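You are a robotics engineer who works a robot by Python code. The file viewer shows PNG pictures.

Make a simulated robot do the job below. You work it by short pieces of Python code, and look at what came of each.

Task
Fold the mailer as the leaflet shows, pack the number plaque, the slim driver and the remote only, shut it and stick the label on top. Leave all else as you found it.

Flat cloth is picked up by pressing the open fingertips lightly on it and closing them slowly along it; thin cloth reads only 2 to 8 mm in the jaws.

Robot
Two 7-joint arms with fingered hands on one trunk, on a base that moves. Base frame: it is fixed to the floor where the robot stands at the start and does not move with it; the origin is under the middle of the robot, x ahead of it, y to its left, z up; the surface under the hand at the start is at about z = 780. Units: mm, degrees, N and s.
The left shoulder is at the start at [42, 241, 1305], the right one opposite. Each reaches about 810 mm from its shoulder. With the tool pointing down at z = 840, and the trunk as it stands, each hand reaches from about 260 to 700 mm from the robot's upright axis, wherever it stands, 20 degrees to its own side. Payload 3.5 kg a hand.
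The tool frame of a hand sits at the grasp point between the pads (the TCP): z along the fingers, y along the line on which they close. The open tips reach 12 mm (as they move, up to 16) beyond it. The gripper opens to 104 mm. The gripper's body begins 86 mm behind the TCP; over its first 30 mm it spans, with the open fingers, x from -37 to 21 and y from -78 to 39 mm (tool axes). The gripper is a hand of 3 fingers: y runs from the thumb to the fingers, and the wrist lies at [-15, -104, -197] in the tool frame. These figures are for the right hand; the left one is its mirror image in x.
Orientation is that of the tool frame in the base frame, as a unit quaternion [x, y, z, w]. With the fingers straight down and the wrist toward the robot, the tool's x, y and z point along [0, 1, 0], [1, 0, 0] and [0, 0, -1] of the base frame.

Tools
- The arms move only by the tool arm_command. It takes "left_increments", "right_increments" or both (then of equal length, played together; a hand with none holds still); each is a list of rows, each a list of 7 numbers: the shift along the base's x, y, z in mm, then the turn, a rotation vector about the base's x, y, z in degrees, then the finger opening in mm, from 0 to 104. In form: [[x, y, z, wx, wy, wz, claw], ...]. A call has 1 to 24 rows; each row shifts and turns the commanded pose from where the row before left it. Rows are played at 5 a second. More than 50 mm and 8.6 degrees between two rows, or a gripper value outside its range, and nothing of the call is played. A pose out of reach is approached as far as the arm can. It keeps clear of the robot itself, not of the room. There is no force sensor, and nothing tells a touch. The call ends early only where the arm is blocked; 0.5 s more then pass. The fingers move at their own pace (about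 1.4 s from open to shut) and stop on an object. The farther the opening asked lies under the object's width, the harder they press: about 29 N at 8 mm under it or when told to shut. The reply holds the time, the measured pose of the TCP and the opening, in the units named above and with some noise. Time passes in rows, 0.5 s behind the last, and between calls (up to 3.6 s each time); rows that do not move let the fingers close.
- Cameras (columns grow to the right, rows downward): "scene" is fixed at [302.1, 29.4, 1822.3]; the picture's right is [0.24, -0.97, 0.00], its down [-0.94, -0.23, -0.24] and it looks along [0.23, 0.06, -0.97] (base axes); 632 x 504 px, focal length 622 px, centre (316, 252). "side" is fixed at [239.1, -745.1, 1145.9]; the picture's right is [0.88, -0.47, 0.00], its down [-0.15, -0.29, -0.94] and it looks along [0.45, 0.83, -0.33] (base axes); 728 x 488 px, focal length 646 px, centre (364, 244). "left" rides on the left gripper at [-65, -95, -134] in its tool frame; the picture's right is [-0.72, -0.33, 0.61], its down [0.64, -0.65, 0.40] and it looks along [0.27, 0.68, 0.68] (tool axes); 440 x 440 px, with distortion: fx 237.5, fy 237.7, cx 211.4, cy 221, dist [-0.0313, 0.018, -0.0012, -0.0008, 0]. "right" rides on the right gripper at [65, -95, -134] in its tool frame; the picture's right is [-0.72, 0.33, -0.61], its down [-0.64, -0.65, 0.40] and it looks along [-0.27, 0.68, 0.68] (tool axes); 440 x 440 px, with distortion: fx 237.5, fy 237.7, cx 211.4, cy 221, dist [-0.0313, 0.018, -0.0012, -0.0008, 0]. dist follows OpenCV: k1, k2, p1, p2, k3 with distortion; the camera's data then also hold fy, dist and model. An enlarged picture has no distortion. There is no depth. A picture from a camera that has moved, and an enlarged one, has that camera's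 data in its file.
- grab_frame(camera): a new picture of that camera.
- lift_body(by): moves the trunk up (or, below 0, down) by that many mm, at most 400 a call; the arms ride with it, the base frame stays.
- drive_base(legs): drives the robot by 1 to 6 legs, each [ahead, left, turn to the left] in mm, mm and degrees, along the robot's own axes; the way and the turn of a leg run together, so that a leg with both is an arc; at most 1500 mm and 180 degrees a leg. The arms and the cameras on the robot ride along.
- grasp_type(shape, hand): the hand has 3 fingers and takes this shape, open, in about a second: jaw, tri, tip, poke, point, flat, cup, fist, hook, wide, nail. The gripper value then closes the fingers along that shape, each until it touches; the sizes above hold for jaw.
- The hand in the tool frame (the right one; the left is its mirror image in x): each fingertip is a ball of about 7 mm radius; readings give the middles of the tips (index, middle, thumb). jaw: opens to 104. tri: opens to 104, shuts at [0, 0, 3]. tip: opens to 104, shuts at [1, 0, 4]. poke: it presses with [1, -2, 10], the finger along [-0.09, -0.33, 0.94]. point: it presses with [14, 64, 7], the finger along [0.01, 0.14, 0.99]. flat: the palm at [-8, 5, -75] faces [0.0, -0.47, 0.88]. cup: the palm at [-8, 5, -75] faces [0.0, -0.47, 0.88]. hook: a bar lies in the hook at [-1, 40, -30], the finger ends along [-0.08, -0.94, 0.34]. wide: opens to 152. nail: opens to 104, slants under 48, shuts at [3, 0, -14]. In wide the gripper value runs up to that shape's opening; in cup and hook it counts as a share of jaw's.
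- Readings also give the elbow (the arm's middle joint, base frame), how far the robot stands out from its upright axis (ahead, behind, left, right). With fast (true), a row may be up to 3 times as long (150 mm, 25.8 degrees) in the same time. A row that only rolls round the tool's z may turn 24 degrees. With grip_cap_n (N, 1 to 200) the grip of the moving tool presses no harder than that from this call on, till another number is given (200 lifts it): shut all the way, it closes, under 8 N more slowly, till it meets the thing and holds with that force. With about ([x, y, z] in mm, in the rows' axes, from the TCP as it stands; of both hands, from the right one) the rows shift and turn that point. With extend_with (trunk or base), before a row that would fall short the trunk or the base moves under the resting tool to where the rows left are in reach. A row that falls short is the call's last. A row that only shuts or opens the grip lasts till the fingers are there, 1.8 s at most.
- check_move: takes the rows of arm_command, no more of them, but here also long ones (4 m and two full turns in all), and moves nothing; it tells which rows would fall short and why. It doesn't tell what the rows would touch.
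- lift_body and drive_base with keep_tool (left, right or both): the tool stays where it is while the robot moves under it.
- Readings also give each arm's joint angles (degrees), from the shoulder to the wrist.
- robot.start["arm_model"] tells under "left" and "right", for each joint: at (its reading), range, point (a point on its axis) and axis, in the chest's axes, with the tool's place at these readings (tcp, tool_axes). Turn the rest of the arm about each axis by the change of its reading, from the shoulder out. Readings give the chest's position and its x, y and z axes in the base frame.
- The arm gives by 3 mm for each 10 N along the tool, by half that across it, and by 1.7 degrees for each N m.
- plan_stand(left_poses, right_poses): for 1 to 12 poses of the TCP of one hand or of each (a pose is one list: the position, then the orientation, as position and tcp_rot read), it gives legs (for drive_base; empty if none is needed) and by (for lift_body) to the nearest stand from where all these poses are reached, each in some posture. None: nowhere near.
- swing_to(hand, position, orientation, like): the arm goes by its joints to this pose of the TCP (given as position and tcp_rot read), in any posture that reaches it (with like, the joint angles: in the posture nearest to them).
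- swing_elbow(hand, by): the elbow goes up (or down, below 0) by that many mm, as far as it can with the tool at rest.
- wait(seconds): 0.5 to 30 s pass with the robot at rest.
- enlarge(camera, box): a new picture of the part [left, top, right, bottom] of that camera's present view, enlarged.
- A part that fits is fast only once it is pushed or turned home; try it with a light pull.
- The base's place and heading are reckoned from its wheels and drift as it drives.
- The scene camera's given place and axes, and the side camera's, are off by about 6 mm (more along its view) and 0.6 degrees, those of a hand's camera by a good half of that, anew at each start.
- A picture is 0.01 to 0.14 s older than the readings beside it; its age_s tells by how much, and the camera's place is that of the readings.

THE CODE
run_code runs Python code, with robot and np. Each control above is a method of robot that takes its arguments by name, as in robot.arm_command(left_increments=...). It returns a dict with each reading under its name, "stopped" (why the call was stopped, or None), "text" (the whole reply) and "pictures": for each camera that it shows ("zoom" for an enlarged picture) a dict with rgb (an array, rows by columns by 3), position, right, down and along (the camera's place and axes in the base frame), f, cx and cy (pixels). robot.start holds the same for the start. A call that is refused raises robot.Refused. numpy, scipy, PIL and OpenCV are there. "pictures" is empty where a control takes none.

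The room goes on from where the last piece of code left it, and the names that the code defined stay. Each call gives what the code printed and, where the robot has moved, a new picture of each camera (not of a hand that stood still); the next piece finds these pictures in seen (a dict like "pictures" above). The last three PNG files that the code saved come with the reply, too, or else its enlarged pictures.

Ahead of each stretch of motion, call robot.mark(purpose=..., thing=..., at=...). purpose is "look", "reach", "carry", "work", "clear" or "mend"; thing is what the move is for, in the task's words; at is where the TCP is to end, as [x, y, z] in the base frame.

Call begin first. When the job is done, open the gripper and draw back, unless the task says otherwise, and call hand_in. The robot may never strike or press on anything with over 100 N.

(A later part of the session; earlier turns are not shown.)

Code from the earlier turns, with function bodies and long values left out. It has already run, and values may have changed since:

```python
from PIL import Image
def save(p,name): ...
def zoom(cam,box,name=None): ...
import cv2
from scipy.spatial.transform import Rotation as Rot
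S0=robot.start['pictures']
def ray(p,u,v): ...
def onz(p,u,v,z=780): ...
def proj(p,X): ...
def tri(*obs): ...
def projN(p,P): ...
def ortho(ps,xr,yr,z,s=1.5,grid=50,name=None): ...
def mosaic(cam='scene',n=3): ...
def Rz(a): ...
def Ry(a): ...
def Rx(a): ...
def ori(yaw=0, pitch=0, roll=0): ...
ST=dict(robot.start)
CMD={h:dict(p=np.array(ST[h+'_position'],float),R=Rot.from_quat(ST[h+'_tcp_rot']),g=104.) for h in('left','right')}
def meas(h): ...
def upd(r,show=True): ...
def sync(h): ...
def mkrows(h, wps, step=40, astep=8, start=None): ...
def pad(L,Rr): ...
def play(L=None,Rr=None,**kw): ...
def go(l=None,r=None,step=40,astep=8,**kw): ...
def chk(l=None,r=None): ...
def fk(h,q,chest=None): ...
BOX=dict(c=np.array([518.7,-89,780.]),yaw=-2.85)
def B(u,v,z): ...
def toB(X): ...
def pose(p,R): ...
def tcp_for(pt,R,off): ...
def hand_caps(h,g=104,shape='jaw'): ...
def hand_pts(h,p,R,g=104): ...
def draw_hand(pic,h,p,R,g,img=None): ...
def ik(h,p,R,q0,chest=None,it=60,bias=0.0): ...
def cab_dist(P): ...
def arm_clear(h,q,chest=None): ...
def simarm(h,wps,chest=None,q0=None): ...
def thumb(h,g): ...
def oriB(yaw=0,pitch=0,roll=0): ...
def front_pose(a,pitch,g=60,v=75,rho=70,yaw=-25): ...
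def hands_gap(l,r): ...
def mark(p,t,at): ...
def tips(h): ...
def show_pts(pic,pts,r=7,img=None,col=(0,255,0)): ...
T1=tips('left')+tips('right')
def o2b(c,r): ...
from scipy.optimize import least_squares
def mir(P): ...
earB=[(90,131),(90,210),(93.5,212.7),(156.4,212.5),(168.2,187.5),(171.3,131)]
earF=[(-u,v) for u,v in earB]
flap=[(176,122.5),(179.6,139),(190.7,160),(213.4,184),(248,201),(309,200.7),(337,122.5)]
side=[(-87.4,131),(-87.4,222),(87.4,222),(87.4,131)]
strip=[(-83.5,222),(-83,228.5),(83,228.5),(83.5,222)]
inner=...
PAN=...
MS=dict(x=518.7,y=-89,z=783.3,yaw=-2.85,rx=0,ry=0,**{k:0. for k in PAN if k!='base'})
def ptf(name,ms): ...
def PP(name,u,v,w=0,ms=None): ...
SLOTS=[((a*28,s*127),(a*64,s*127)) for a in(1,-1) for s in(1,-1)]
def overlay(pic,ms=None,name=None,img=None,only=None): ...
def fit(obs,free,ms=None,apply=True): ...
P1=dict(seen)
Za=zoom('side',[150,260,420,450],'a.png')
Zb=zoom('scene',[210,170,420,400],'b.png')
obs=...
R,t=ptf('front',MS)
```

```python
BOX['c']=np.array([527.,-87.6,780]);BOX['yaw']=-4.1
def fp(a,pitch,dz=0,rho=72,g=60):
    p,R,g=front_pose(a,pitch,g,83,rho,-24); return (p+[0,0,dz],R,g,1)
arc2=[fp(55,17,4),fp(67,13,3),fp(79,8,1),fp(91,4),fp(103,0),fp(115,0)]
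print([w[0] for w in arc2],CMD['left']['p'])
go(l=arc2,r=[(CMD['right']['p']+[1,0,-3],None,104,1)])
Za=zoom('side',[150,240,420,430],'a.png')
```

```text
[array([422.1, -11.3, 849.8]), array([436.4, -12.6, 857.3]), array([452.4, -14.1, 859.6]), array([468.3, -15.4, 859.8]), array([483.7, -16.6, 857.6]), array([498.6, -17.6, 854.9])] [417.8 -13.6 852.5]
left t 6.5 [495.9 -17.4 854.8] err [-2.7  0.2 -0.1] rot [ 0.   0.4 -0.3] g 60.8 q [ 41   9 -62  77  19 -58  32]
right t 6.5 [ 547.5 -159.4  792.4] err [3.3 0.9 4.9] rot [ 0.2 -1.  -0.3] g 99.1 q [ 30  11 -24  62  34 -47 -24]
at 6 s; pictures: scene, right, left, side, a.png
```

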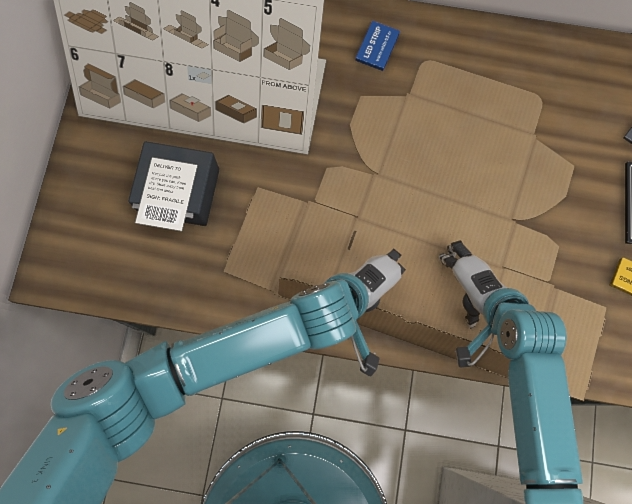

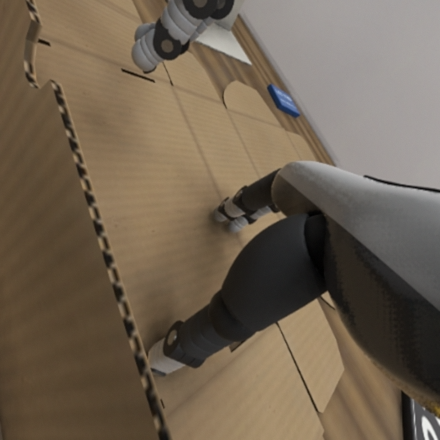

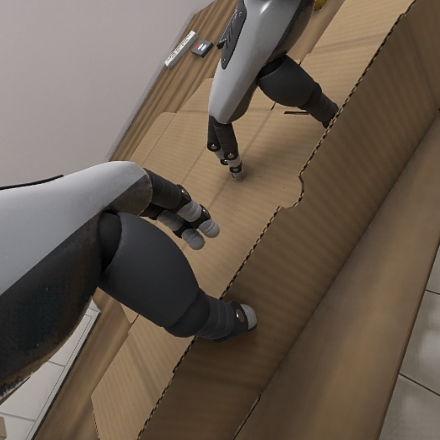

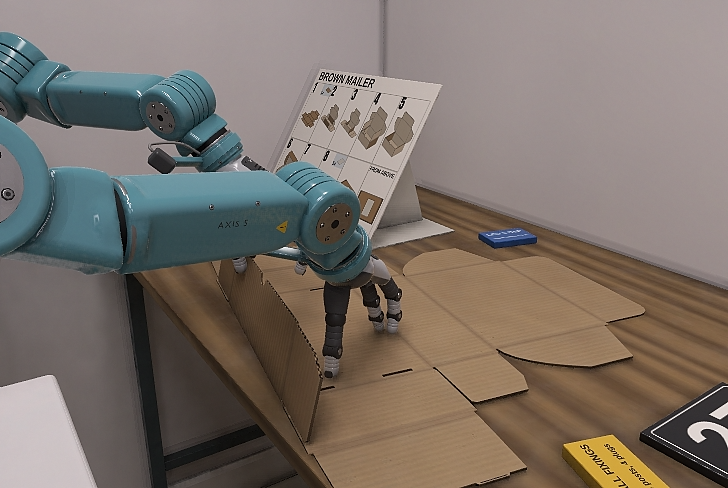

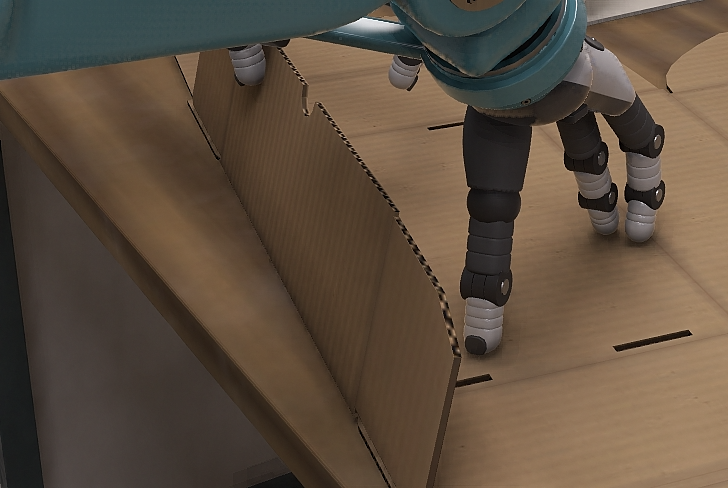

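```python
Zb=zoom('scene',[210,170,420,400]); 
ZI1=zoom('left',[150,10,230,90],'c.png')
MS.update(z=783.3,rx=0,ry=0,sideL=0,back=0,sideR=0,front=110)
obs=[(Za,(491,378),('base',-28,-127)),(Za,(613,348),('base',28,-127)),(Za,(691,333),('base',64,-127)),(Za,(428,128),('base',28,127)),(Za,(399,211),('front',-174.7,-131)),(Za,(459,354),('earFR',-156.4,-212.5)),(Za,(319,101),('front',-174.7,-10))]
fit(obs,['x','y','yaw','front'])
overlay(Za,name='a.png');overlay(Zb,name='b.png');
```

```text
{'x': 530.7, 'y': -86.8, 'yaw': -5.7, 'front': 105.8} res mm [1.  0.9 0.4 0.4 0.4 1.2 0.8]
at 6 s; pictures: c.png, a.png, b.png
```

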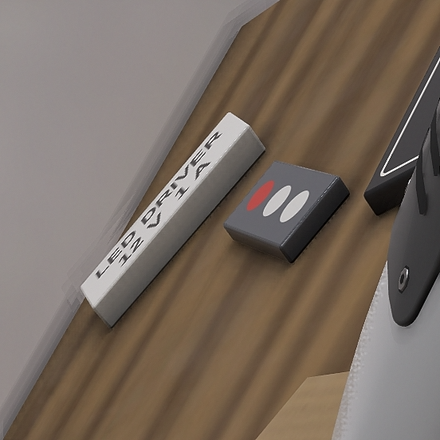

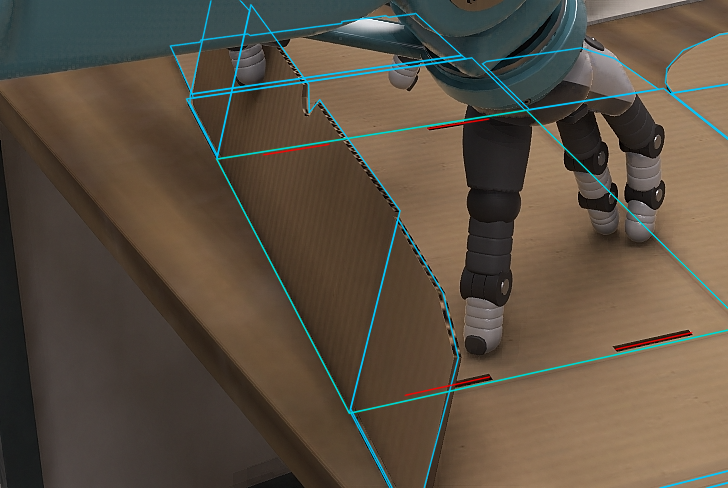

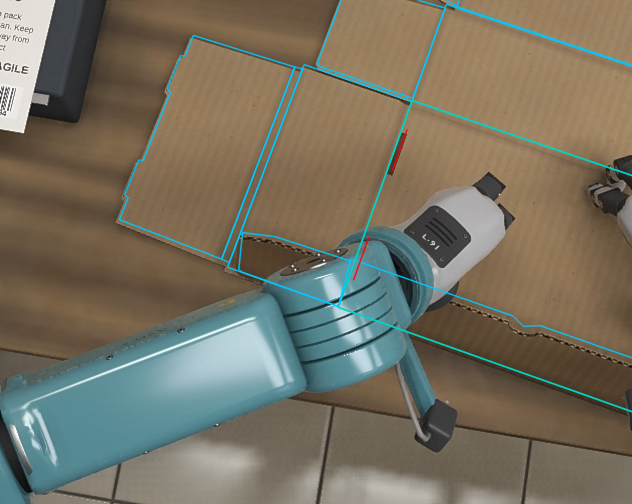

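```python
BOX['c']=np.array([529.,-87,780]);BOX['yaw']=-5.7
def fp(a,pitch,dz=0,rho=72,g=60):
    p,R,g=front_pose(a,pitch,g,80,rho,-22.4); return (p+[0,0,dz],R,g,1)
w=[fp(123,0),fp(123,0),fp(108,0),fp(92,0)]
print([x[0] for x in w],CMD['left']['p'])
Rl=oriB(-14)
go(l=w+[(B(-90,62,72),Rl,60,2)])
Za=zoom('side',[150,240,420,430],'a.png')
```

```text
[array([512.3, -19.3, 851.4]), array([512.3, -19.3, 851.4]), array([494.2, -17.5, 856.9]), array([474. , -15.5, 857.3])] [498.6 -17.6 854.9]
left t 8.3 [445.1 -16.1 854.1] err [-0.5  0.3  2.1] rot [-0.2  0.   0.2] g 59.0 q [ 33  11 -63  90   6 -67  46]
right t 8.3 [ 547.7 -159.5  792.8] err [3.5 0.8 5.3] rot [ 0.4 -1.1 -0. ] g 95.8 q [ 30  11 -24  62  34 -47 -24]
at 9 s; pictures: scene, right, left, side, a.png
```

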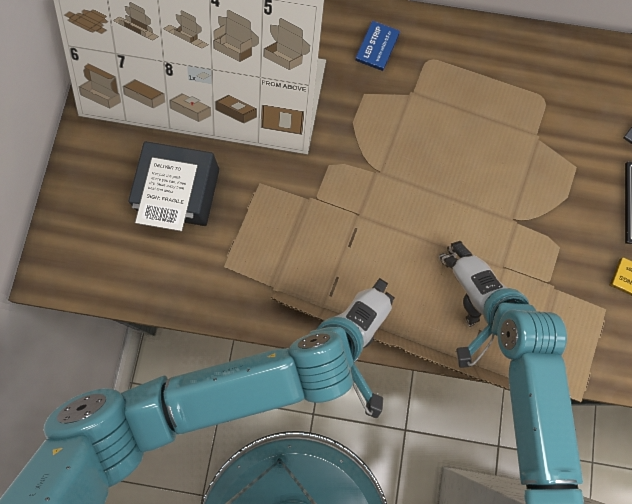

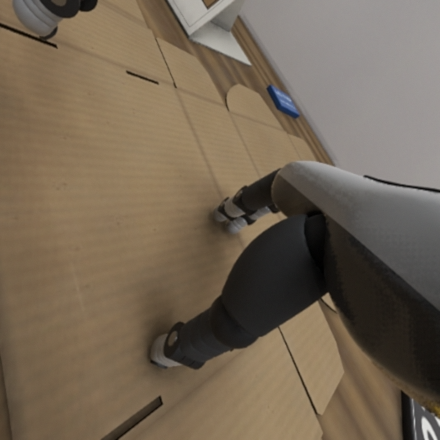

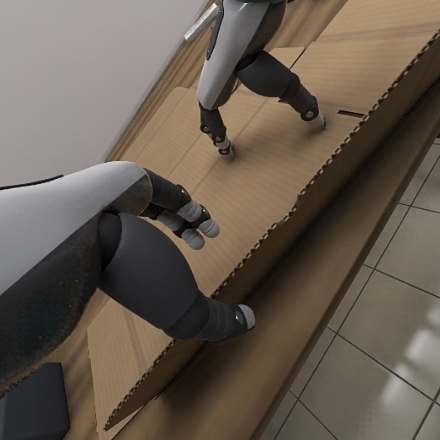

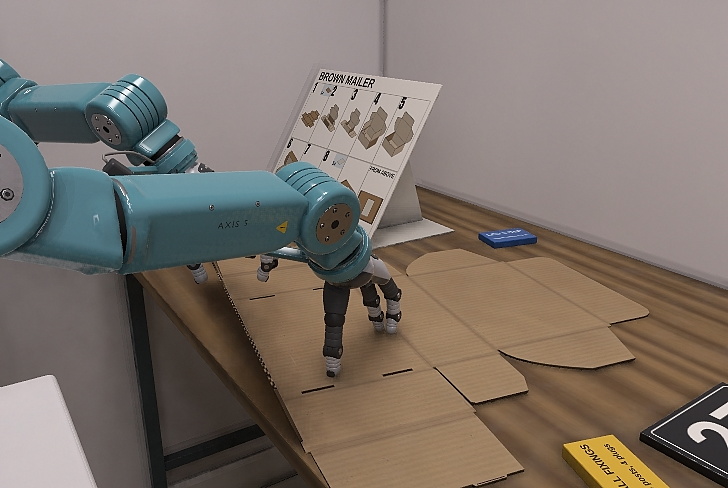

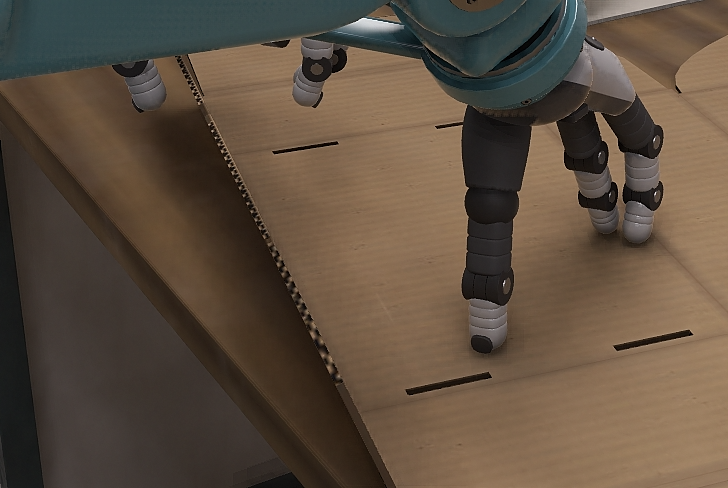

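```python
obs=[(Za,(406,393),('base',-64,-127)),(Za,(490,375),('base',-28,-127)),(Za,(613,348),('base',28,-127)),(Za,(691,333),('base',64,-127)),(Za,(436,127),('base',28,127)),(Za,(273,153),('base',-64,127)),(Za,(338,143),('base',-28,127)),(Za,(342,381),('earFR',-156.4,-212.5)),(Za,(212,120),('front',-174.7,-10))]
MS['front']=80
fit(obs,['x','y','yaw','front'])
ZA2=Za
Zb=zoom('scene',[250,200,560,420]); Zc=zoom('left',[60,100,440,440])
overlay(Zb,name='b.png');overlay(Zc,name='c.png');
```

```text
{'x': 533.4, 'y': -87.1, 'yaw': -6.7, 'front': 72.1} res mm [0.5 0.3 1.5 1.2 0.2 0.9 0.6 0.6 2. ]
at 11 s; pictures: b.png, c.png
```

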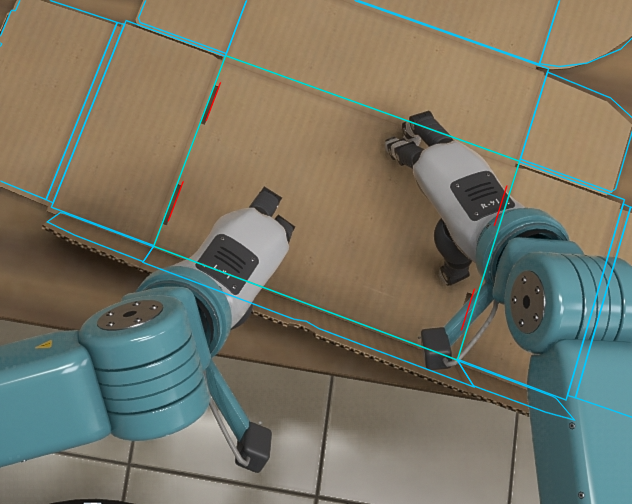

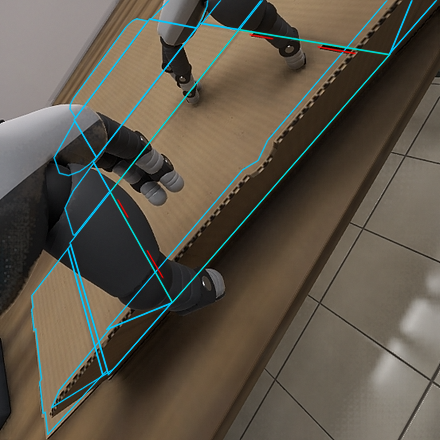

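```python
BOX['c']=np.array([532.5,-87,780]);BOX['yaw']=-6.7
pr=CMD['right']['p'].copy()
mark('work','mailer: hold the base, overfold the front wall',fp(138,0)[0])
du=Rz(BOX['yaw']).apply([1,0,0])
rr=[(pr+[2,0,18],None,104,1),(pr+du*48+[0,6,18],None,104,2),(pr+du*48+[0,6,1],None,104,2)]
def fp(a,pitch,dz=0,rho=70,g=60):
    p,R,g=front_pose(a,pitch,g,72,rho,-14); return (p+[0,0,dz],R,g,1)
ll=[(None,None,60,4)]+[fp(a,0) for a in(78,92,105,117,128,138)]+[(None,None,60,2)]
go(l=ll,r=rr)
Za=zoom('side',[150,240,420,430],'a.png')
```

```text
left t 13.7 [533.2 -23.4 840.3] err [0.3 0.3 0.3] rot [-0.   0.3  0.1] g 62.5 q [ 44   2 -60  63  14 -54  36]
right t 13.7 [ 594.8 -159.3  793.3] err [2.9 0.6 4.8] rot [ 0.5 -1.  -0. ] g 103.8 q [ 42   6 -23  39  41 -41 -34]
at 14 s; pictures: scene, right, left, side, a.png
```

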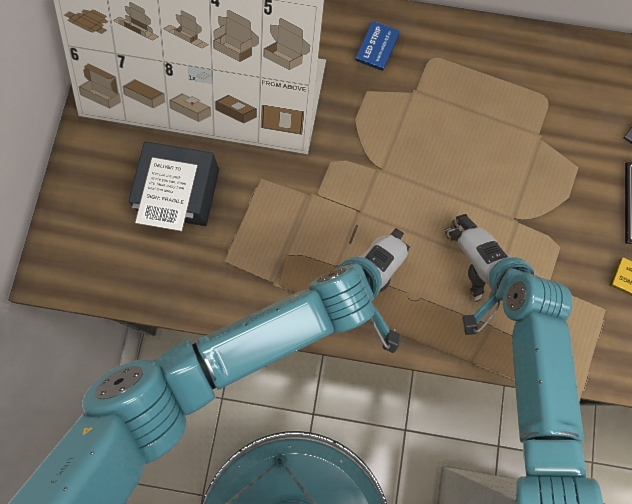

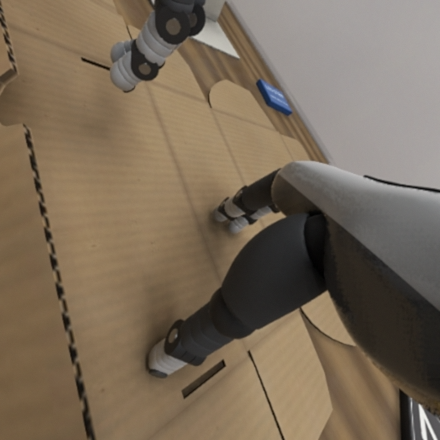

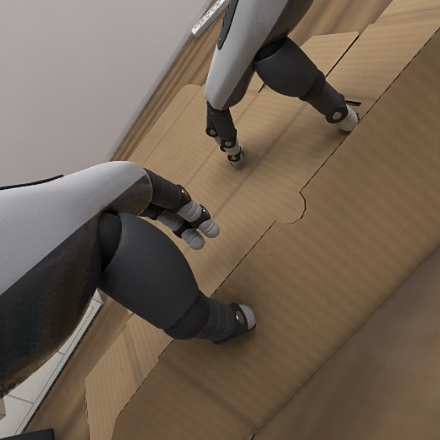

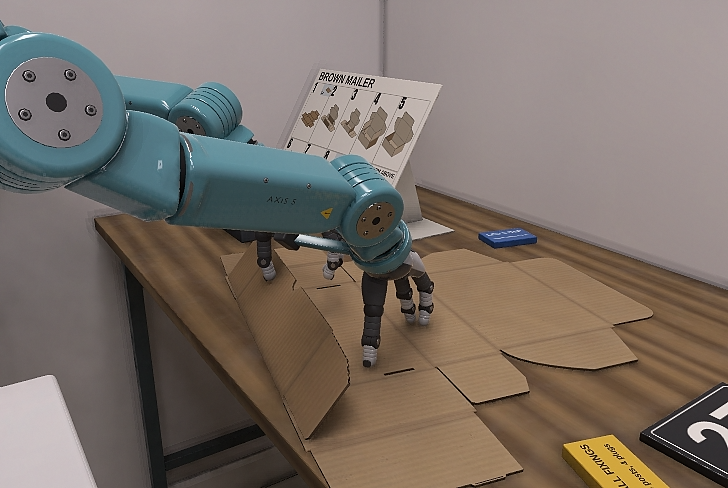

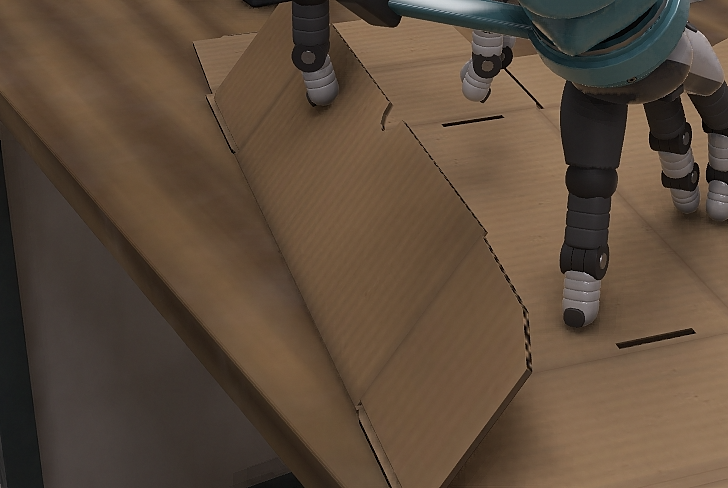

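```python
obs=[(Za,(616,346),('base',28,-127)),(Za,(694,331),('base',64,-127)),(Za,(442,126),('base',28,127)),(Za,(503,117),('base',64,127)),(Za,(532,372),('earFR',-156.4,-212.5)),(Za,(405,122),('front',-174.7,-10)),(Za,(487,234),('front',-174.7,-131)),(Za,(362,403),('base',-88,-131))]
MS['front']=125
fit(obs,['x','y','yaw','front'])
overlay(Za,name='a.png')
print(ST['left_fingertips'],ST['chest position'])
def Bq(c,yaw,u,v,z): return np.array([c[0],c[1],780.])+Rz(yaw).apply([u,v,z])
c2=(453,-80);y2=4.4
FT=np.array([0,106,-19.])
for yw in(60,):
    Ra=ori(y2+yw,20);Rb=ori(y2+90,15)
    ps=[pose(tcp_for(Bq(c2,y2,220,-120,12),Ra,FT),Ra),pose(tcp_for(Bq(c2,y2,100,-120,135),Rb,FT),Rb),pose(tcp_for(Bq(c2,y2,5,-120,115),Rb,FT),Rb)]
    print(robot.plan_stand(right_poses=ps,left_poses=[pose(Bq(c2,y2,-28,30,12),ori(-30))])['text'])
Ra=ori(y2-90,-55)
print(robot.plan_stand(right_poses=[pose(Bq(c2,y2,220,-150,40),Ra)],left_poses=[pose(Bq(c2,y2,-28,30,12),ori(-30))])['text'])
```

```text
{'x': 537.1, 'y': -85.0, 'yaw': -6.9, 'front': 131.4} res mm [1.9 1.7 0.7 0.8 0.3 0.5 0.8 3.4]
[[-6.8, 36.8, 4.0], [11.3, 38.2, 3.0], [-0.1, -39.0, 2.8]] [19.4, -0.1, 1306.3]
legs: []
by: -400.0
legs: [[75.0, 0.0, 0.0], [0.0, 0.0, 15.0]]
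by: -200.0
at 14 s; pictures: scene, side, a.png
```

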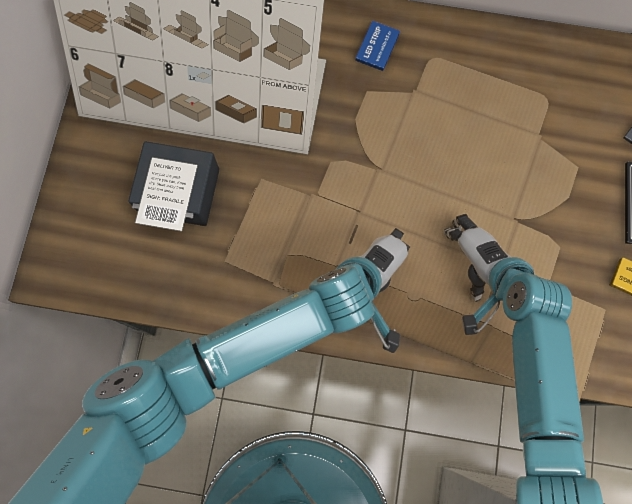

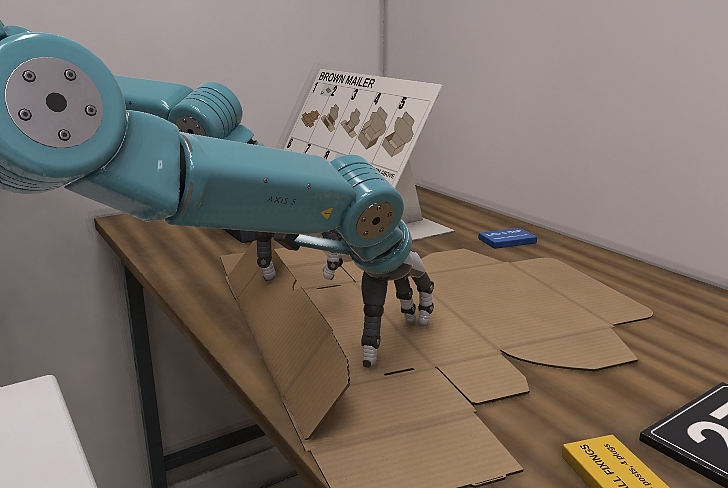

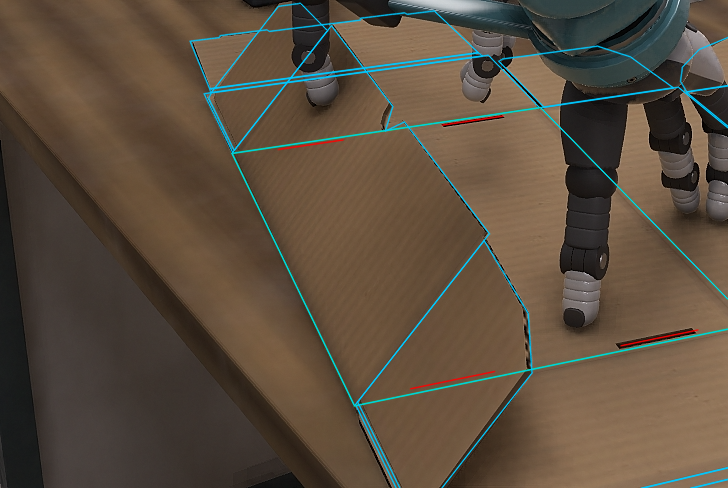

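```python
def op(c,r,y0): return np.array([1000-r/1.4,y0-c/1.4,783.])
D={'scene':(550,dict(a=(1074,596),b=(1072,646),c=(1067,725),d=(1065,774),e=(719,577),f=(717,627),g=(712,705),h=(710,755),i=(1195,258),j=(634,227),k=(1089,204),l=(747,184),m=(1337,586),n=(446,765))),
'side':(550,dict(a=(1075,590),b=(1073,639),c=(1070,717),d=(1068,767),e=(721,572),f=(719,622),g=(716,700),h=(714,750),i=(1194,252),j=(631,223),k=(1087,198),l=(744,181),m=(1337,579),n=(452,760))),
'left':(300,dict(e=(374,577),f=(371,628),g=(367,706),h=(364,756),i=(851,258),j=(288,229),k=(743,204),l=(401,186),n=(100,767))),
'right':(300,dict(a=(725,594),b=(723,644),c=(719,724),d=(717,775),e=(367,579),f=(365,629),i=(847,248),j=(279,226),k=(738,195),l=(391,181)))}
CAMS=['scene','side','left','right']
def fixp(pic,c):
    q=dict(pic); A=np.array([pic['right'],pic['down'],pic['along']]).T
    U,_,Vt=np.linalg.svd(A);A=U@Vt
    A2=A@Rot.from_rotvec(np.radians(c[3:])).as_matrix()
    q['position']=np.array(pic['position'])+A@c[:3]; q['right'],q['down'],q['along']=A2.T; return q
names='abcdefghijklmn'
OB=[(cam,S0[cam],proj(S0[cam],op(*px,D[cam][0])),n,0.7) for cam in CAMS for n,px in D[cam][1].items()]
# fingertips (second step): true pixel = predicted pixel + offset seen in the enlargements (in full-picture px)
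tipobs=[('side',T1[5],(7,2),5.14),('side',T1[3],(2,-1),5.14),('side',T1[4],(4,-1),5.14),('side',T1[2],(16,-10),5.14),('side',T1[0],(7,-5),5.14),
('scene',T1[5],(-4,10),4.8),('scene',T1[4],(-2,5),4.8),('scene',T1[3],(-4,4),4.8),('scene',T1[1],(1,-6),5.6),('scene',T1[0],(-6,3),5.6)]
for cam,X,d,z in tipobs: OB.append((cam,S0[cam],proj(S0[cam],X)+np.array(d)/z,X,1.5))
x0=np.r_[np.zeros(24),np.concatenate([op(*D['scene'][1][n],550)[:2] for n in names])]
def res(x):
    C={c:x[6*i:6*i+6] for i,c in enumerate(CAMS)}; P={n:np.r_[x[24+2*i:26+2*i],783.3] for i,n in enumerate(names)}; r=[]
    for cam,pic,uv,n,s in OB:
        X=P[n] if isinstance(n,str) else n; q=fixp(pic,C[cam])
        r+=list((proj(q,X)-uv)*np.linalg.norm(X-q['position'])/q['f']/s)
    for c in CAMS:
        k=1 if c in('scene','side') else .55; r+=list(C[c]/(k*np.array([3.5,3.5,6,.35,.35,.35])))
    return np.array(r)
s=least_squares(res,x0); CAL={c:s.x[6*i:6*i+6] for i,c in enumerate(CAMS)}
with np.printoptions(precision=2): print(CAL, np.sqrt(np.mean(s.fun**2)))
print((s.x[24:]-x0[24:]).reshape(-1,2).T)
WOFF=dict(t=np.zeros(3),R=Rot.identity())   # world -> reckoned base frame (after drives)
def fx(pic,cam):
    q=fixp(pic,CAL[cam])
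    if cam in('scene','side'):
        q['position']=WOFF['R'].apply(q['position'])+WOFF['t']
        for k in('right','down','along'): q[k]=WOFF['R'].apply(q[k])
    return q
def zoom(cam,box,name=None):
    p=fx(robot.enlarge(camera=cam,box=box)['pictures']['zoom'],cam)
    if name: save(p,name)
    return p
def full(cam):
    r=robot.grab_frame(camera=cam); return fx(r['pictures'][cam],cam)
Zq=fx(Za,'side')
fit([(Zq,)+o[1:] for o in obs],['x','y','yaw','front'])
Zb=zoom('scene',[210,170,520,400]); overlay(Zb,name='a.png'); Zc=zoom('left',[60,60,440,440]); overlay(Zc,name='b.png'); Zd=zoom('right',[0,20,400,440]); overlay(Zd,name='c.png')
for nm,px in dict(stool=(200,425),bar=(165,360),bar2=(290,368)).items(): print(nm,[onz(S0['right'],*px,z) for z in(0,150)])
```

```text
{'scene': array([-1.29, -1.  , -0.22, -0.02,  0.13, -0.31]), 'side': array([-1.41, -2.3 , -5.96, -0.12, -0.02,  0.07]), 'left': array([-0.89,  0.46,  2.1 , -0.01, -0.19, -0.17]), 'right': array([ 1.41, -1.22,  4.93, -0.06, -0.16,  0.16])} 0.5012659798656925
[[ 2.4  2.7  2.9  2.2  1.2  1.1  1.1  1.1  3.3  0.6  3.2  0.9  3.4  0.2]
 [-1.2 -1.3 -1.9 -1.9 -1.  -1.  -1.5 -1.3 -0.8  0.2  0.2  0.8 -1.6 -1.8]]
{'x': 535.1, 'y': -84.8, 'yaw': -6.9, 'front': 131.0} res mm [1.7 1.4 0.4 0.6 0.3 0.5 0.6 2.6]
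stool [array([ 380.9, -970.3,    0. ]), array([ 366.8, -858.1,  150. ])]
bar [array([ 522.1, -690.4,    0. ]), array([ 488.2, -617.4,  150. ])]
bar2 [array([  849.3, -1515.7,     0. ]), array([  769.7, -1327.2,   150. ])]
at 14 s; pictures: a.png, b.png, c.png
```

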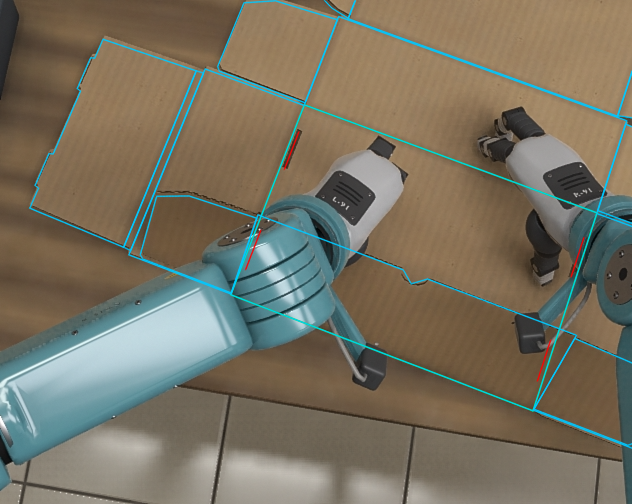

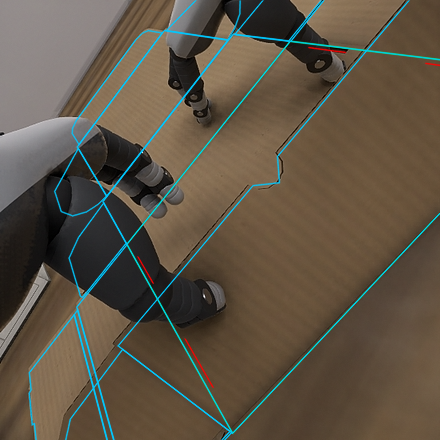

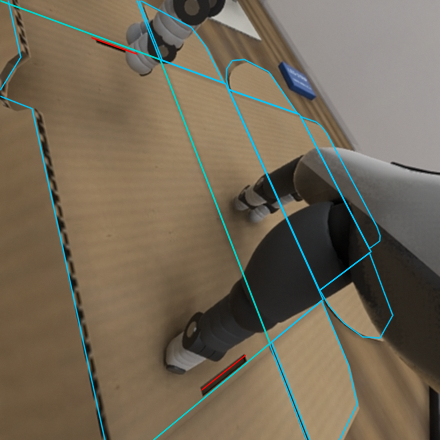

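```python
def setbox(): BOX['c']=np.array([MS['x'],MS['y'],780.]);BOX['yaw']=MS['yaw']
setbox()
def fp(a,pitch,dz=0,rho=70,g=60,v=70,yaw=-14):
    p,R,g=front_pose(a,pitch,g,v,rho,yaw); return (p+[0,0,dz],R,g,1)
ll=[fp(139,0),(None,None,60,2),fp(122,0),fp(104,0),fp(88,0,v=60,yaw=-10),(B(-91,18,64),oriB(0),60,3)]
print([w[0] for w in ll],CMD['left']['p'])
pr=CMD['right']['p'].copy()
rr=[(None,None,104,5),(pr+[-3,-8,45],None,104,1),(np.array([520,-275,905.]),ori(40,10),104,4)]
mark('reach','mailer: front wall, as a handle',ll[-1][0])
go(l=ll,r=rr)
Za=zoom('side',[150,240,420,430]); MS['front']=90
overlay(Za,name='a.png'); Zc=zoom('left',[60,60,440,440]); overlay(Zc,name='b.png');
```

```text
[array([536.4, -23.6, 839.2]), None, array([518.7, -21.4, 850.2]), array([497.4, -18.8, 855.6]), array([476.9, -23.8, 854.6]), array([446.9, -56. , 844. ])] [532.9 -23.7 840. ]
left t 16.6 [445.7 -57.  845.2] err [-1.2 -1.   1.2] rot [-0.3 -0.1 -0.2] g 58.9 q [ 33   0 -63  80  -6 -73  58]
right t 16.6 [ 520.2 -274.7  905.2] err [0.2 0.3 0.2] rot [ 0.  -0.  -0.1] g 103.8 q [ 21  32 -11  86  61 -59 -38]
at 17 s; pictures: scene, right, left, side, a.png, b.png
```

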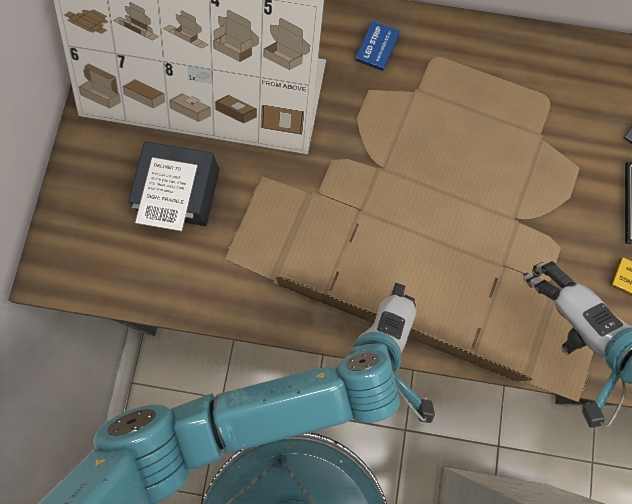

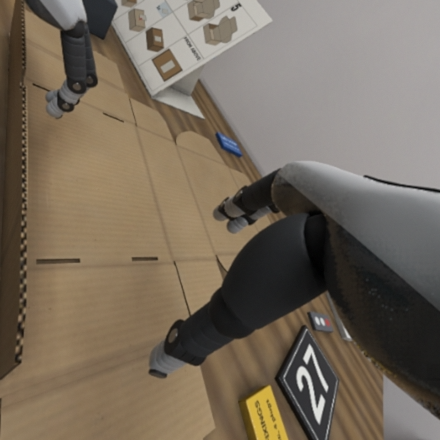

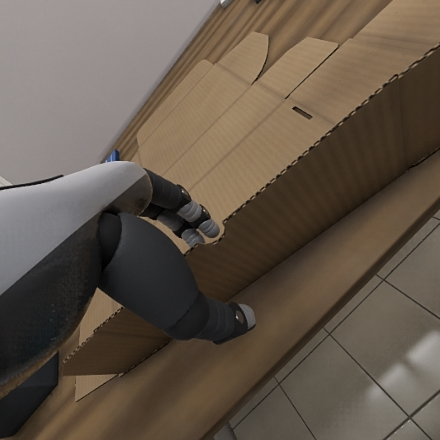

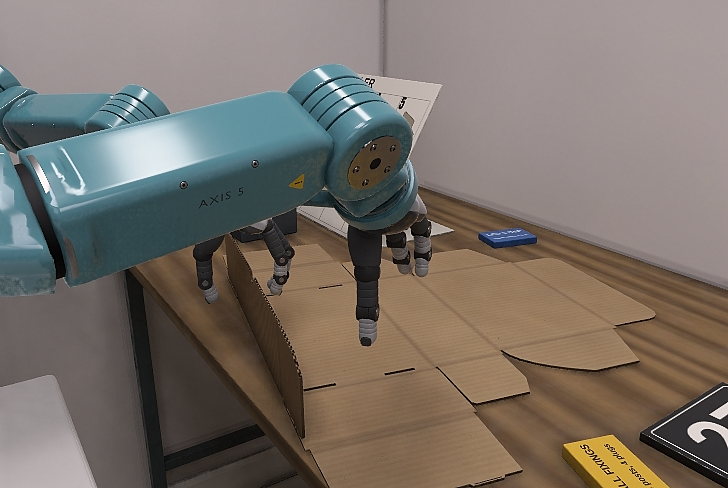

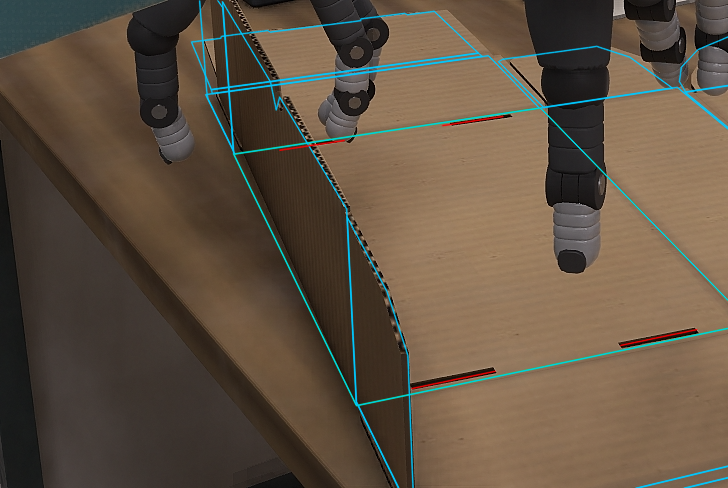

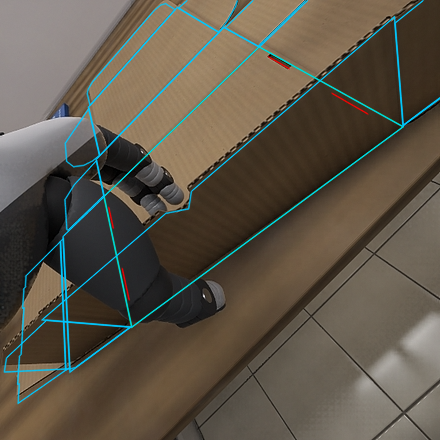

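```python
ZI2=zoom('right',[230,280,400,440],'a.png')
ortho([full('right'),ZI2],(550,1150),(-850,-300),790,1.5,name='b.png')
obs=[(Za,(411,386),('base',-64,-127)),(Za,(495,370),('base',-28,-127)),(Za,(619,345),('base',28,-127)),(Za,(697,330),('base',64,-127)),(Za,(511,116),('base',64,127)),(Za,(408,353),('earFR',-156.4,-212.5)),(Za,(289,97),('front',-174.7,-10)),(Za,(351,208),('front',-174.7,-131))]
fit(obs,['x','y','yaw','front']); setbox()
CH0=(np.array(ST['chest position']),Rot.from_matrix(np.array(ST['chest axes']).T))
def chest_at(dx,dy,dz,hd=0): return (Rz(hd).apply(CH0[0])+[dx,dy,dz],Rz(hd)*CH0[1])
c2=(455,-75);y2=4.4
def back_pt(th,rho,v,d=11):
    a=np.radians(th); return (88+rho*np.cos(a)+d*np.sin(a),v,3+rho*np.sin(a)-d*np.cos(a))
path=[(Bq(c2,y2,150,-215,15),48,20),(Bq(c2,y2,220,-125,15),50,20)]+[(Bq(c2,y2,*back_pt(t,132,-120)),yw,pt) for t,yw,pt in((30,62,20),(60,76,20),(90,86,20),(110,88,20),(134,88,20))]
wp=[(tcp_for(X,ori(y2+yw,pt),FT),ori(y2+yw,pt),104) for X,yw,pt in path]
for ch in(chest_at(110,0,0),chest_at(110,0,-50)):
    simarm('right',wp,ch)
    simarm('left',[(Bq(c2,y2,-89,18,64),ori(y2),0),(Bq(c2,y2,-89,18,170),ori(y2,-12),0),(Bq(c2,y2,-28,25,12),ori(y2-35),0)],ch)
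```

```text
{'x': 537.1, 'y': -85.2, 'yaw': -7.9, 'front': 91.6} res mm [0.5 0.2 0.7 0.4 0.3 0.1 1.2 0.7]
right [ 564.2 -351.6  740.9] res 0.3 [  35   26   -2   12   96  -67 -124] elbow [ 318.  -371.  1088.6] cab 94
right [ 629.7 -258.5  740.9] res 9.4 [  43   16   -3    8   90  -57 -121] elbow [ 358.3 -319.8 1098.9] cab 139
right [ 634.1 -264.   785.4] res 9.8 [  50   18   -5    6   83  -68 -120] elbow [ 378.2 -329.5 1125.8] cab 175
right [ 611.7 -273.9  837.7] res 1.1 [  53   21   -9   11   79  -84 -119] elbow [ 383.  -343.5 1140.1] cab 190
right [ 563.6 -280.2  860.9] res 0.0 [  37   26   -8   44   81  -95 -107] elbow [ 323.  -369.3 1091.6] cab 116
right [ 521.1 -283.6  856.7] res 0.0 [  26   29   -5   58   84  -97 -104] elbow [ 278.5 -382.8 1069.9] cab 78
right [ 472.3 -287.4  831.5] res 0.0 [  15   30   -2   66   86  -95 -105] elbow [ 231.2 -390.4 1054.1] cab 50
left [364.9 -63.9 844. ] res 0.0 [ 12   0 -77 101 -29 -96  76] elbow [ 198.8  214.2 1006.6] cab 242
left [364.9 -63.9 950. ] res 0.8 [   6  -13  -60  115  -30 -113   49] elbow [ 175.5  147.6 1017.3] cab 310
left [425.2 -52.2 792. ] res 0.0 [ 12   8 -62  95 -10 -61  36] elbow [ 205.9  257.3 1007.1] cab 313
right [ 564.2 -351.6  740.9] res 0.0 [ 18  31  -2  51  95 -64 -98] elbow [ 241.6 -394.5 1010.2] cab 5
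right [ 629.7 -258.5  740.9] res 0.1 [ 30  21  -9  43  88 -58 -95] elbow [ 300.2 -345.9 1013.3] cab 39
right [ 634.1 -264.   785.4] res 0.1 [ 38  24 -13  39  88 -71 -98] elbow [ 330.6 -356.8 1040.6] cab 79
right [ 611.7 -273.9  837.7] res 0.0 [ 41  28 -15  44  89 -85 -98] elbow [ 335.2 -376.6 1056.9] cab 93
right [ 563.6 -280.2  860.9] res 0.0 [ 35  33 -15  58  93 -94 -96] elbow [ 306.5 -399.5 1049.4] cab 70
right [ 521.1 -283.6  856.7] res 0.0 [ 25  37 -12  70  95 -94 -94] elbow [ 266.8 -416.4 1037.2] cab 43
right [ 472.3 -287.4  831.5] res 0.0 [ 13  39  -9  78  97 -90 -96] elbow [ 219.2 -428.  1027. ] cab 25
left [364.9 -63.9 844. ] res 0.0 [  14   -1  -77  110  -28 -105   72] elbow [211.8 206.7 959.8] cab 242
left [364.9 -63.9 950. ] res 19.8 [  -1  -21  -56  119  -43 -113   34] elbow [145.9 110.4 981.1] cab 305
left [425.2 -52.2 792. ] res 0.0 [  3   2 -51 105 -12 -69  21] elbow [167.1 228.5 952.2] cab 313
at 17 s; pictures: a.png, b.png
```

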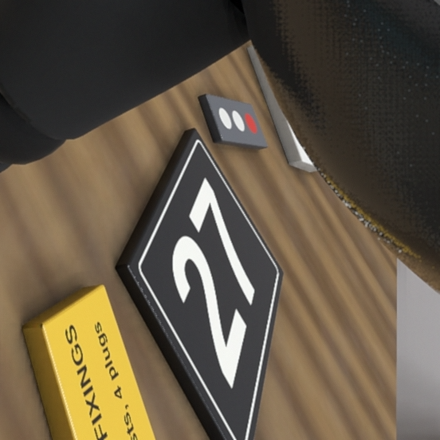

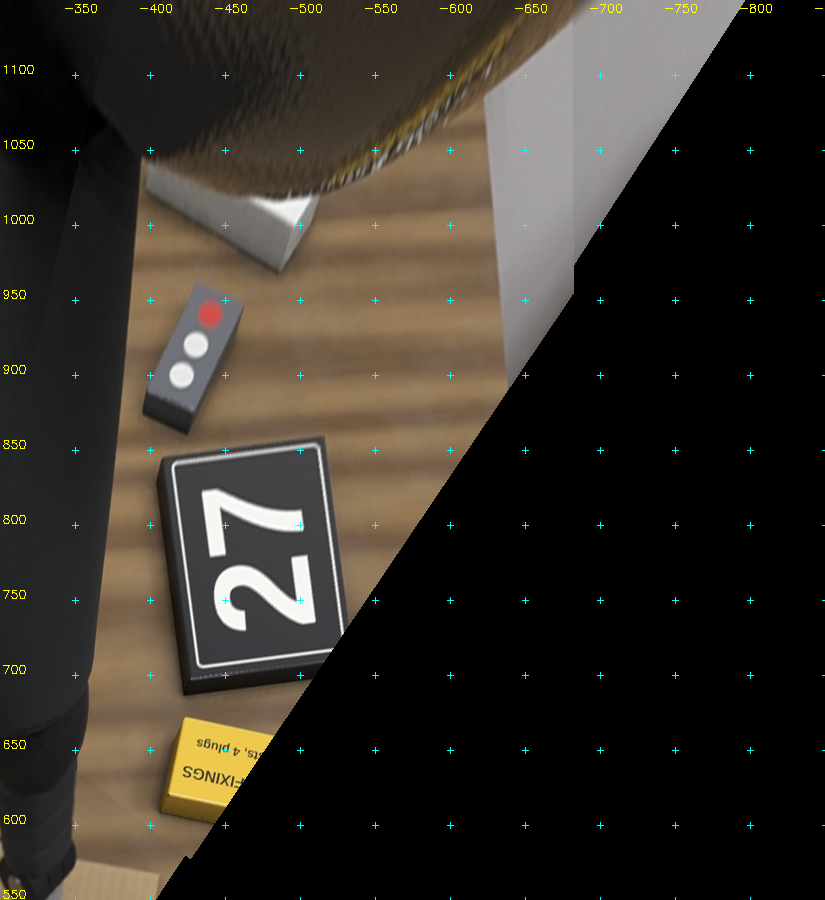

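```python
def pdist(name,P,ms):
    R,t=ptf(name,ms); L=R.inv().apply(P-t); poly=np.array(PAN[name][3],np.float32)
    d2=np.array([max(0,-cv2.pointPolygonTest(poly,(float(a),float(b)),True)) for a,b in L[:,:2]])
    dz=np.maximum(0,np.abs(L[:,2]+1.5)-1.5); return np.hypot(d2,dz),np.sign(L[:,2]+1.5)
PART=['i3','i2','i1','m3','m2','m1','t3','t2','t1','palm','ring','wrist','cam','bracket']
def clear(h,p,R,g,ms=None,thr=15):
    ms=ms or MS; H=hand_pts(h,p,R,g); out=[]
    for k in PAN:
        d,sg=pdist(k,H[:,:3],ms); d=d-H[:,3]
        for i in np.unique(H[d<thr,4]).astype(int):
            m=H[:,4]==i; j=d[m].argmin(); out.append((d[m][j],f"{k}/{PART[i]}{'+' if sg[m][j]>0 else '-'}{d[m][j]:.0f}".replace('--','-_').replace('+-','+_')))
    z=H[:,2]-H[:,3]-780; j=z.argmin()
    if z[j]<thr: out.append((z[j],f'table/{PART[int(H[j,4])]} {z[j]:.0f}'))
    return ' '.join(s for _,s in sorted(out)[:7])
def ftip(h,g): return np.array([-2.5 if h=='right' else 2.5,7+g/2,3.5])
def msw(**k): m=dict(MS); m.update(k); return m
def P1pose(th,thh,pitch,g,rho=135,v=-140,d=11,lift=0):
    R=Rz(BOX['yaw'])*Ry(-thh)*ori(-90,pitch)
    dd=d+8.5*abs(np.sin(np.radians(th-thh)))
    return (tcp_for(B(*back_pt(th,rho,v,dd))+[0,0,lift],R,ftip('right',g)),R,g)
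plan=[(8,18,-58,70),(20,22,-60,80),(40,28,-66,104),(60,36,-72,104),(80,45,-78,104),(100,55,-84,104),(118,64,-88,104),(134,74,-90,104)]
ch=chest_at(140,0,0)
q=simarm('right',[(np.array([660,-275,905.]),ori(40,10),104),(np.array([660,-300,905.]),ori(-10,-10),104),(np.array([660,-320,890.]),Ry(-10)*ori(-55,-35),104),P1pose(8,18,-58,70,v=-215)]+[P1pose(*a) for a in plan],ch)
HL=(B(-30,22,11),oriB(-35),104)
for a in plan:
    w=P1pose(*a); m=msw(back=a[0]-4,lid=10*min(1,a[0]/45),flapR=8*min(1,a[0]/45))
    print(a,'R:',clear('right',*w,m),'| L:',clear('left',*HL,m,thr=8),hands_gap(HL,w))
```

```text
right [ 660. -275.  905.] res 0.0 [ 21  32 -11  86  61 -59 -38] elbow [ 285.8 -394.8 1066.2] cab 77
right [ 660. -300.  905.] res 0.0 [ 27  22 -12  89  16 -83  21] elbow [ 319.8 -345.5 1057. ] cab 86
right [ 660. -320.  890.] res 0.0 [ 33  15   1  74  12 -93  50] elbow [ 350.3 -318.2 1066.1] cab 113
right [ 722.5 -308.4  825.8] res 0.1 [ 43  12  21  36  22 -67  64] elbow [ 387.8 -310.7 1095.2] cab 161
right [ 732.8 -234.1  825.8] res 0.0 [ 41   4  18  43  17 -67  72] elbow [ 383.1 -268.4 1081.1] cab 157
right [ 723.9 -231.7  858.9] res 0.0 [ 34   2  19  60  20 -74  72] elbow [ 356.7 -259.2 1058.8] cab 128
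right [ 695.  -227.4  910. ] res 0.0 [ 26   0  22  79  27 -82  69] elbow [ 320.5 -251.2 1036.1] cab 96
right [ 655.1 -227.8  940.4] res 0.0 [ 18  -1  26  92  37 -85  63] elbow [ 279.9 -245.8 1018.4] cab 70
right [ 605.8 -227.1  956.3] res 0.0 [  9  -3  30 101  49 -85  54] elbow [ 234.  -239.1 1006.3] cab 53
right [ 552.4 -225.9  954.8] res 0.0 [  1  -5  35 103  64 -84  39] elbow [ 189.  -232.8 1001.7] cab 32
right [ 506.2 -223.7  938.7] res 0.0 [ -5  -6  38 101  75 -85  22] elbow [ 156.8 -226.8 1002.7] cab 6
right [ 469.3 -220.7  911.5] res 0.0 [ -8  -7  41  93  84 -86   3] elbow [ 139.2 -222.1 1004.9] cab -29
(8, 18, -58, 70) R: flapR/m2+_9 flapR/i2+_9 flapR/i3-_8 flapR/m3-_7 table/m3 -1 flapR/m1+0 flapR/i1+4 | L: base/i3+_3 base/m3+_3 base/t3+_2 front/t1+_0 table/i3 0 front/t3+1 front/t2+1 (182, 5, 6)
(20, 22, -60, 80) R: flapR/i2+_9 flapR/m2-_9 flapR/i3-_6 flapR/m3-_5 flapR/m1+_1 flapR/i1+_1 lid/i3-10 | L: base/i3+_3 base/m3+_3 base/t3+_2 front/t1+_0 table/i3 0 front/t3+1 front/t2+1 (177, 5, 6)
(40, 28, -66, 104) R: flapR/m1+_10 flapR/m2-_9 flapR/i1-_7 flapR/i2-_6 flapR/m3-0 flapR/i3-5 lid/m3-11 | L: base/i3+_3 base/m3+_3 base/t3+_2 front/t1+_0 table/i3 0 front/t3+1 front/t2+1 (174, 9, 6)
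(60, 36, -72, 104) R: flapR/i1+_6 flapR/m1-_6 flapR/m2-_5 flapR/m3-1 flapR/i2-6 flapR/i3-10 lid/m3-11 | L: base/i3+_3 base/m3+_3 base/t3+_2 front/t1+_0 table/i3 0 front/t3+1 front/t2+1 (159, 9, 6)
(80, 45, -78, 104) R: flapR/m1-_3 flapR/i1-_0 flapR/m2-1 flapR/m3-1 lid/m3-11 flapR/i3-12 flapR/i2-14 | L: base/i3+_3 base/m3+_3 base/t3+_2 front/t1+_0 table/i3 0 front/t3+1 front/t2+1 (147, 9, 6)
(100, 55, -84, 104) R: flapR/m3-1 flapR/m1-1 flapR/m2-5 flapR/i1-11 lid/m3-11 flapR/i3-14 flapR/palm+14 | L: base/i3+_3 base/m3+_3 base/t3+_2 front/t1+_0 table/i3 0 front/t3+1 front/t2+1 (136, 2, 3)
(118, 64, -88, 104) R: flapR/m3-1 flapR/m1-5 flapR/m2-6 lid/m3-11 flapR/t1+14 | L: base/i3+_3 base/m3+_3 base/t3+_2 front/t1+_0 table/i3 0 front/t3+1 front/t2+1 (120, 2, 3)
(134, 74, -90, 104) R: flapR/m3-1 flapR/m2-6 flapR/m1-6 flapR/t1+6 flapR/t2+9 lid/m3-11 flapR/t3+13 | L: lid/ring-_38 tuck/ring-_35 tuck/wrist-_32 lid/palm-_25 lid/wrist-_17 lid/m1+_10 tuck/bracket+_5 (111, 2, 3)
at 17 s; pictures: none, as the robot has not moved
```

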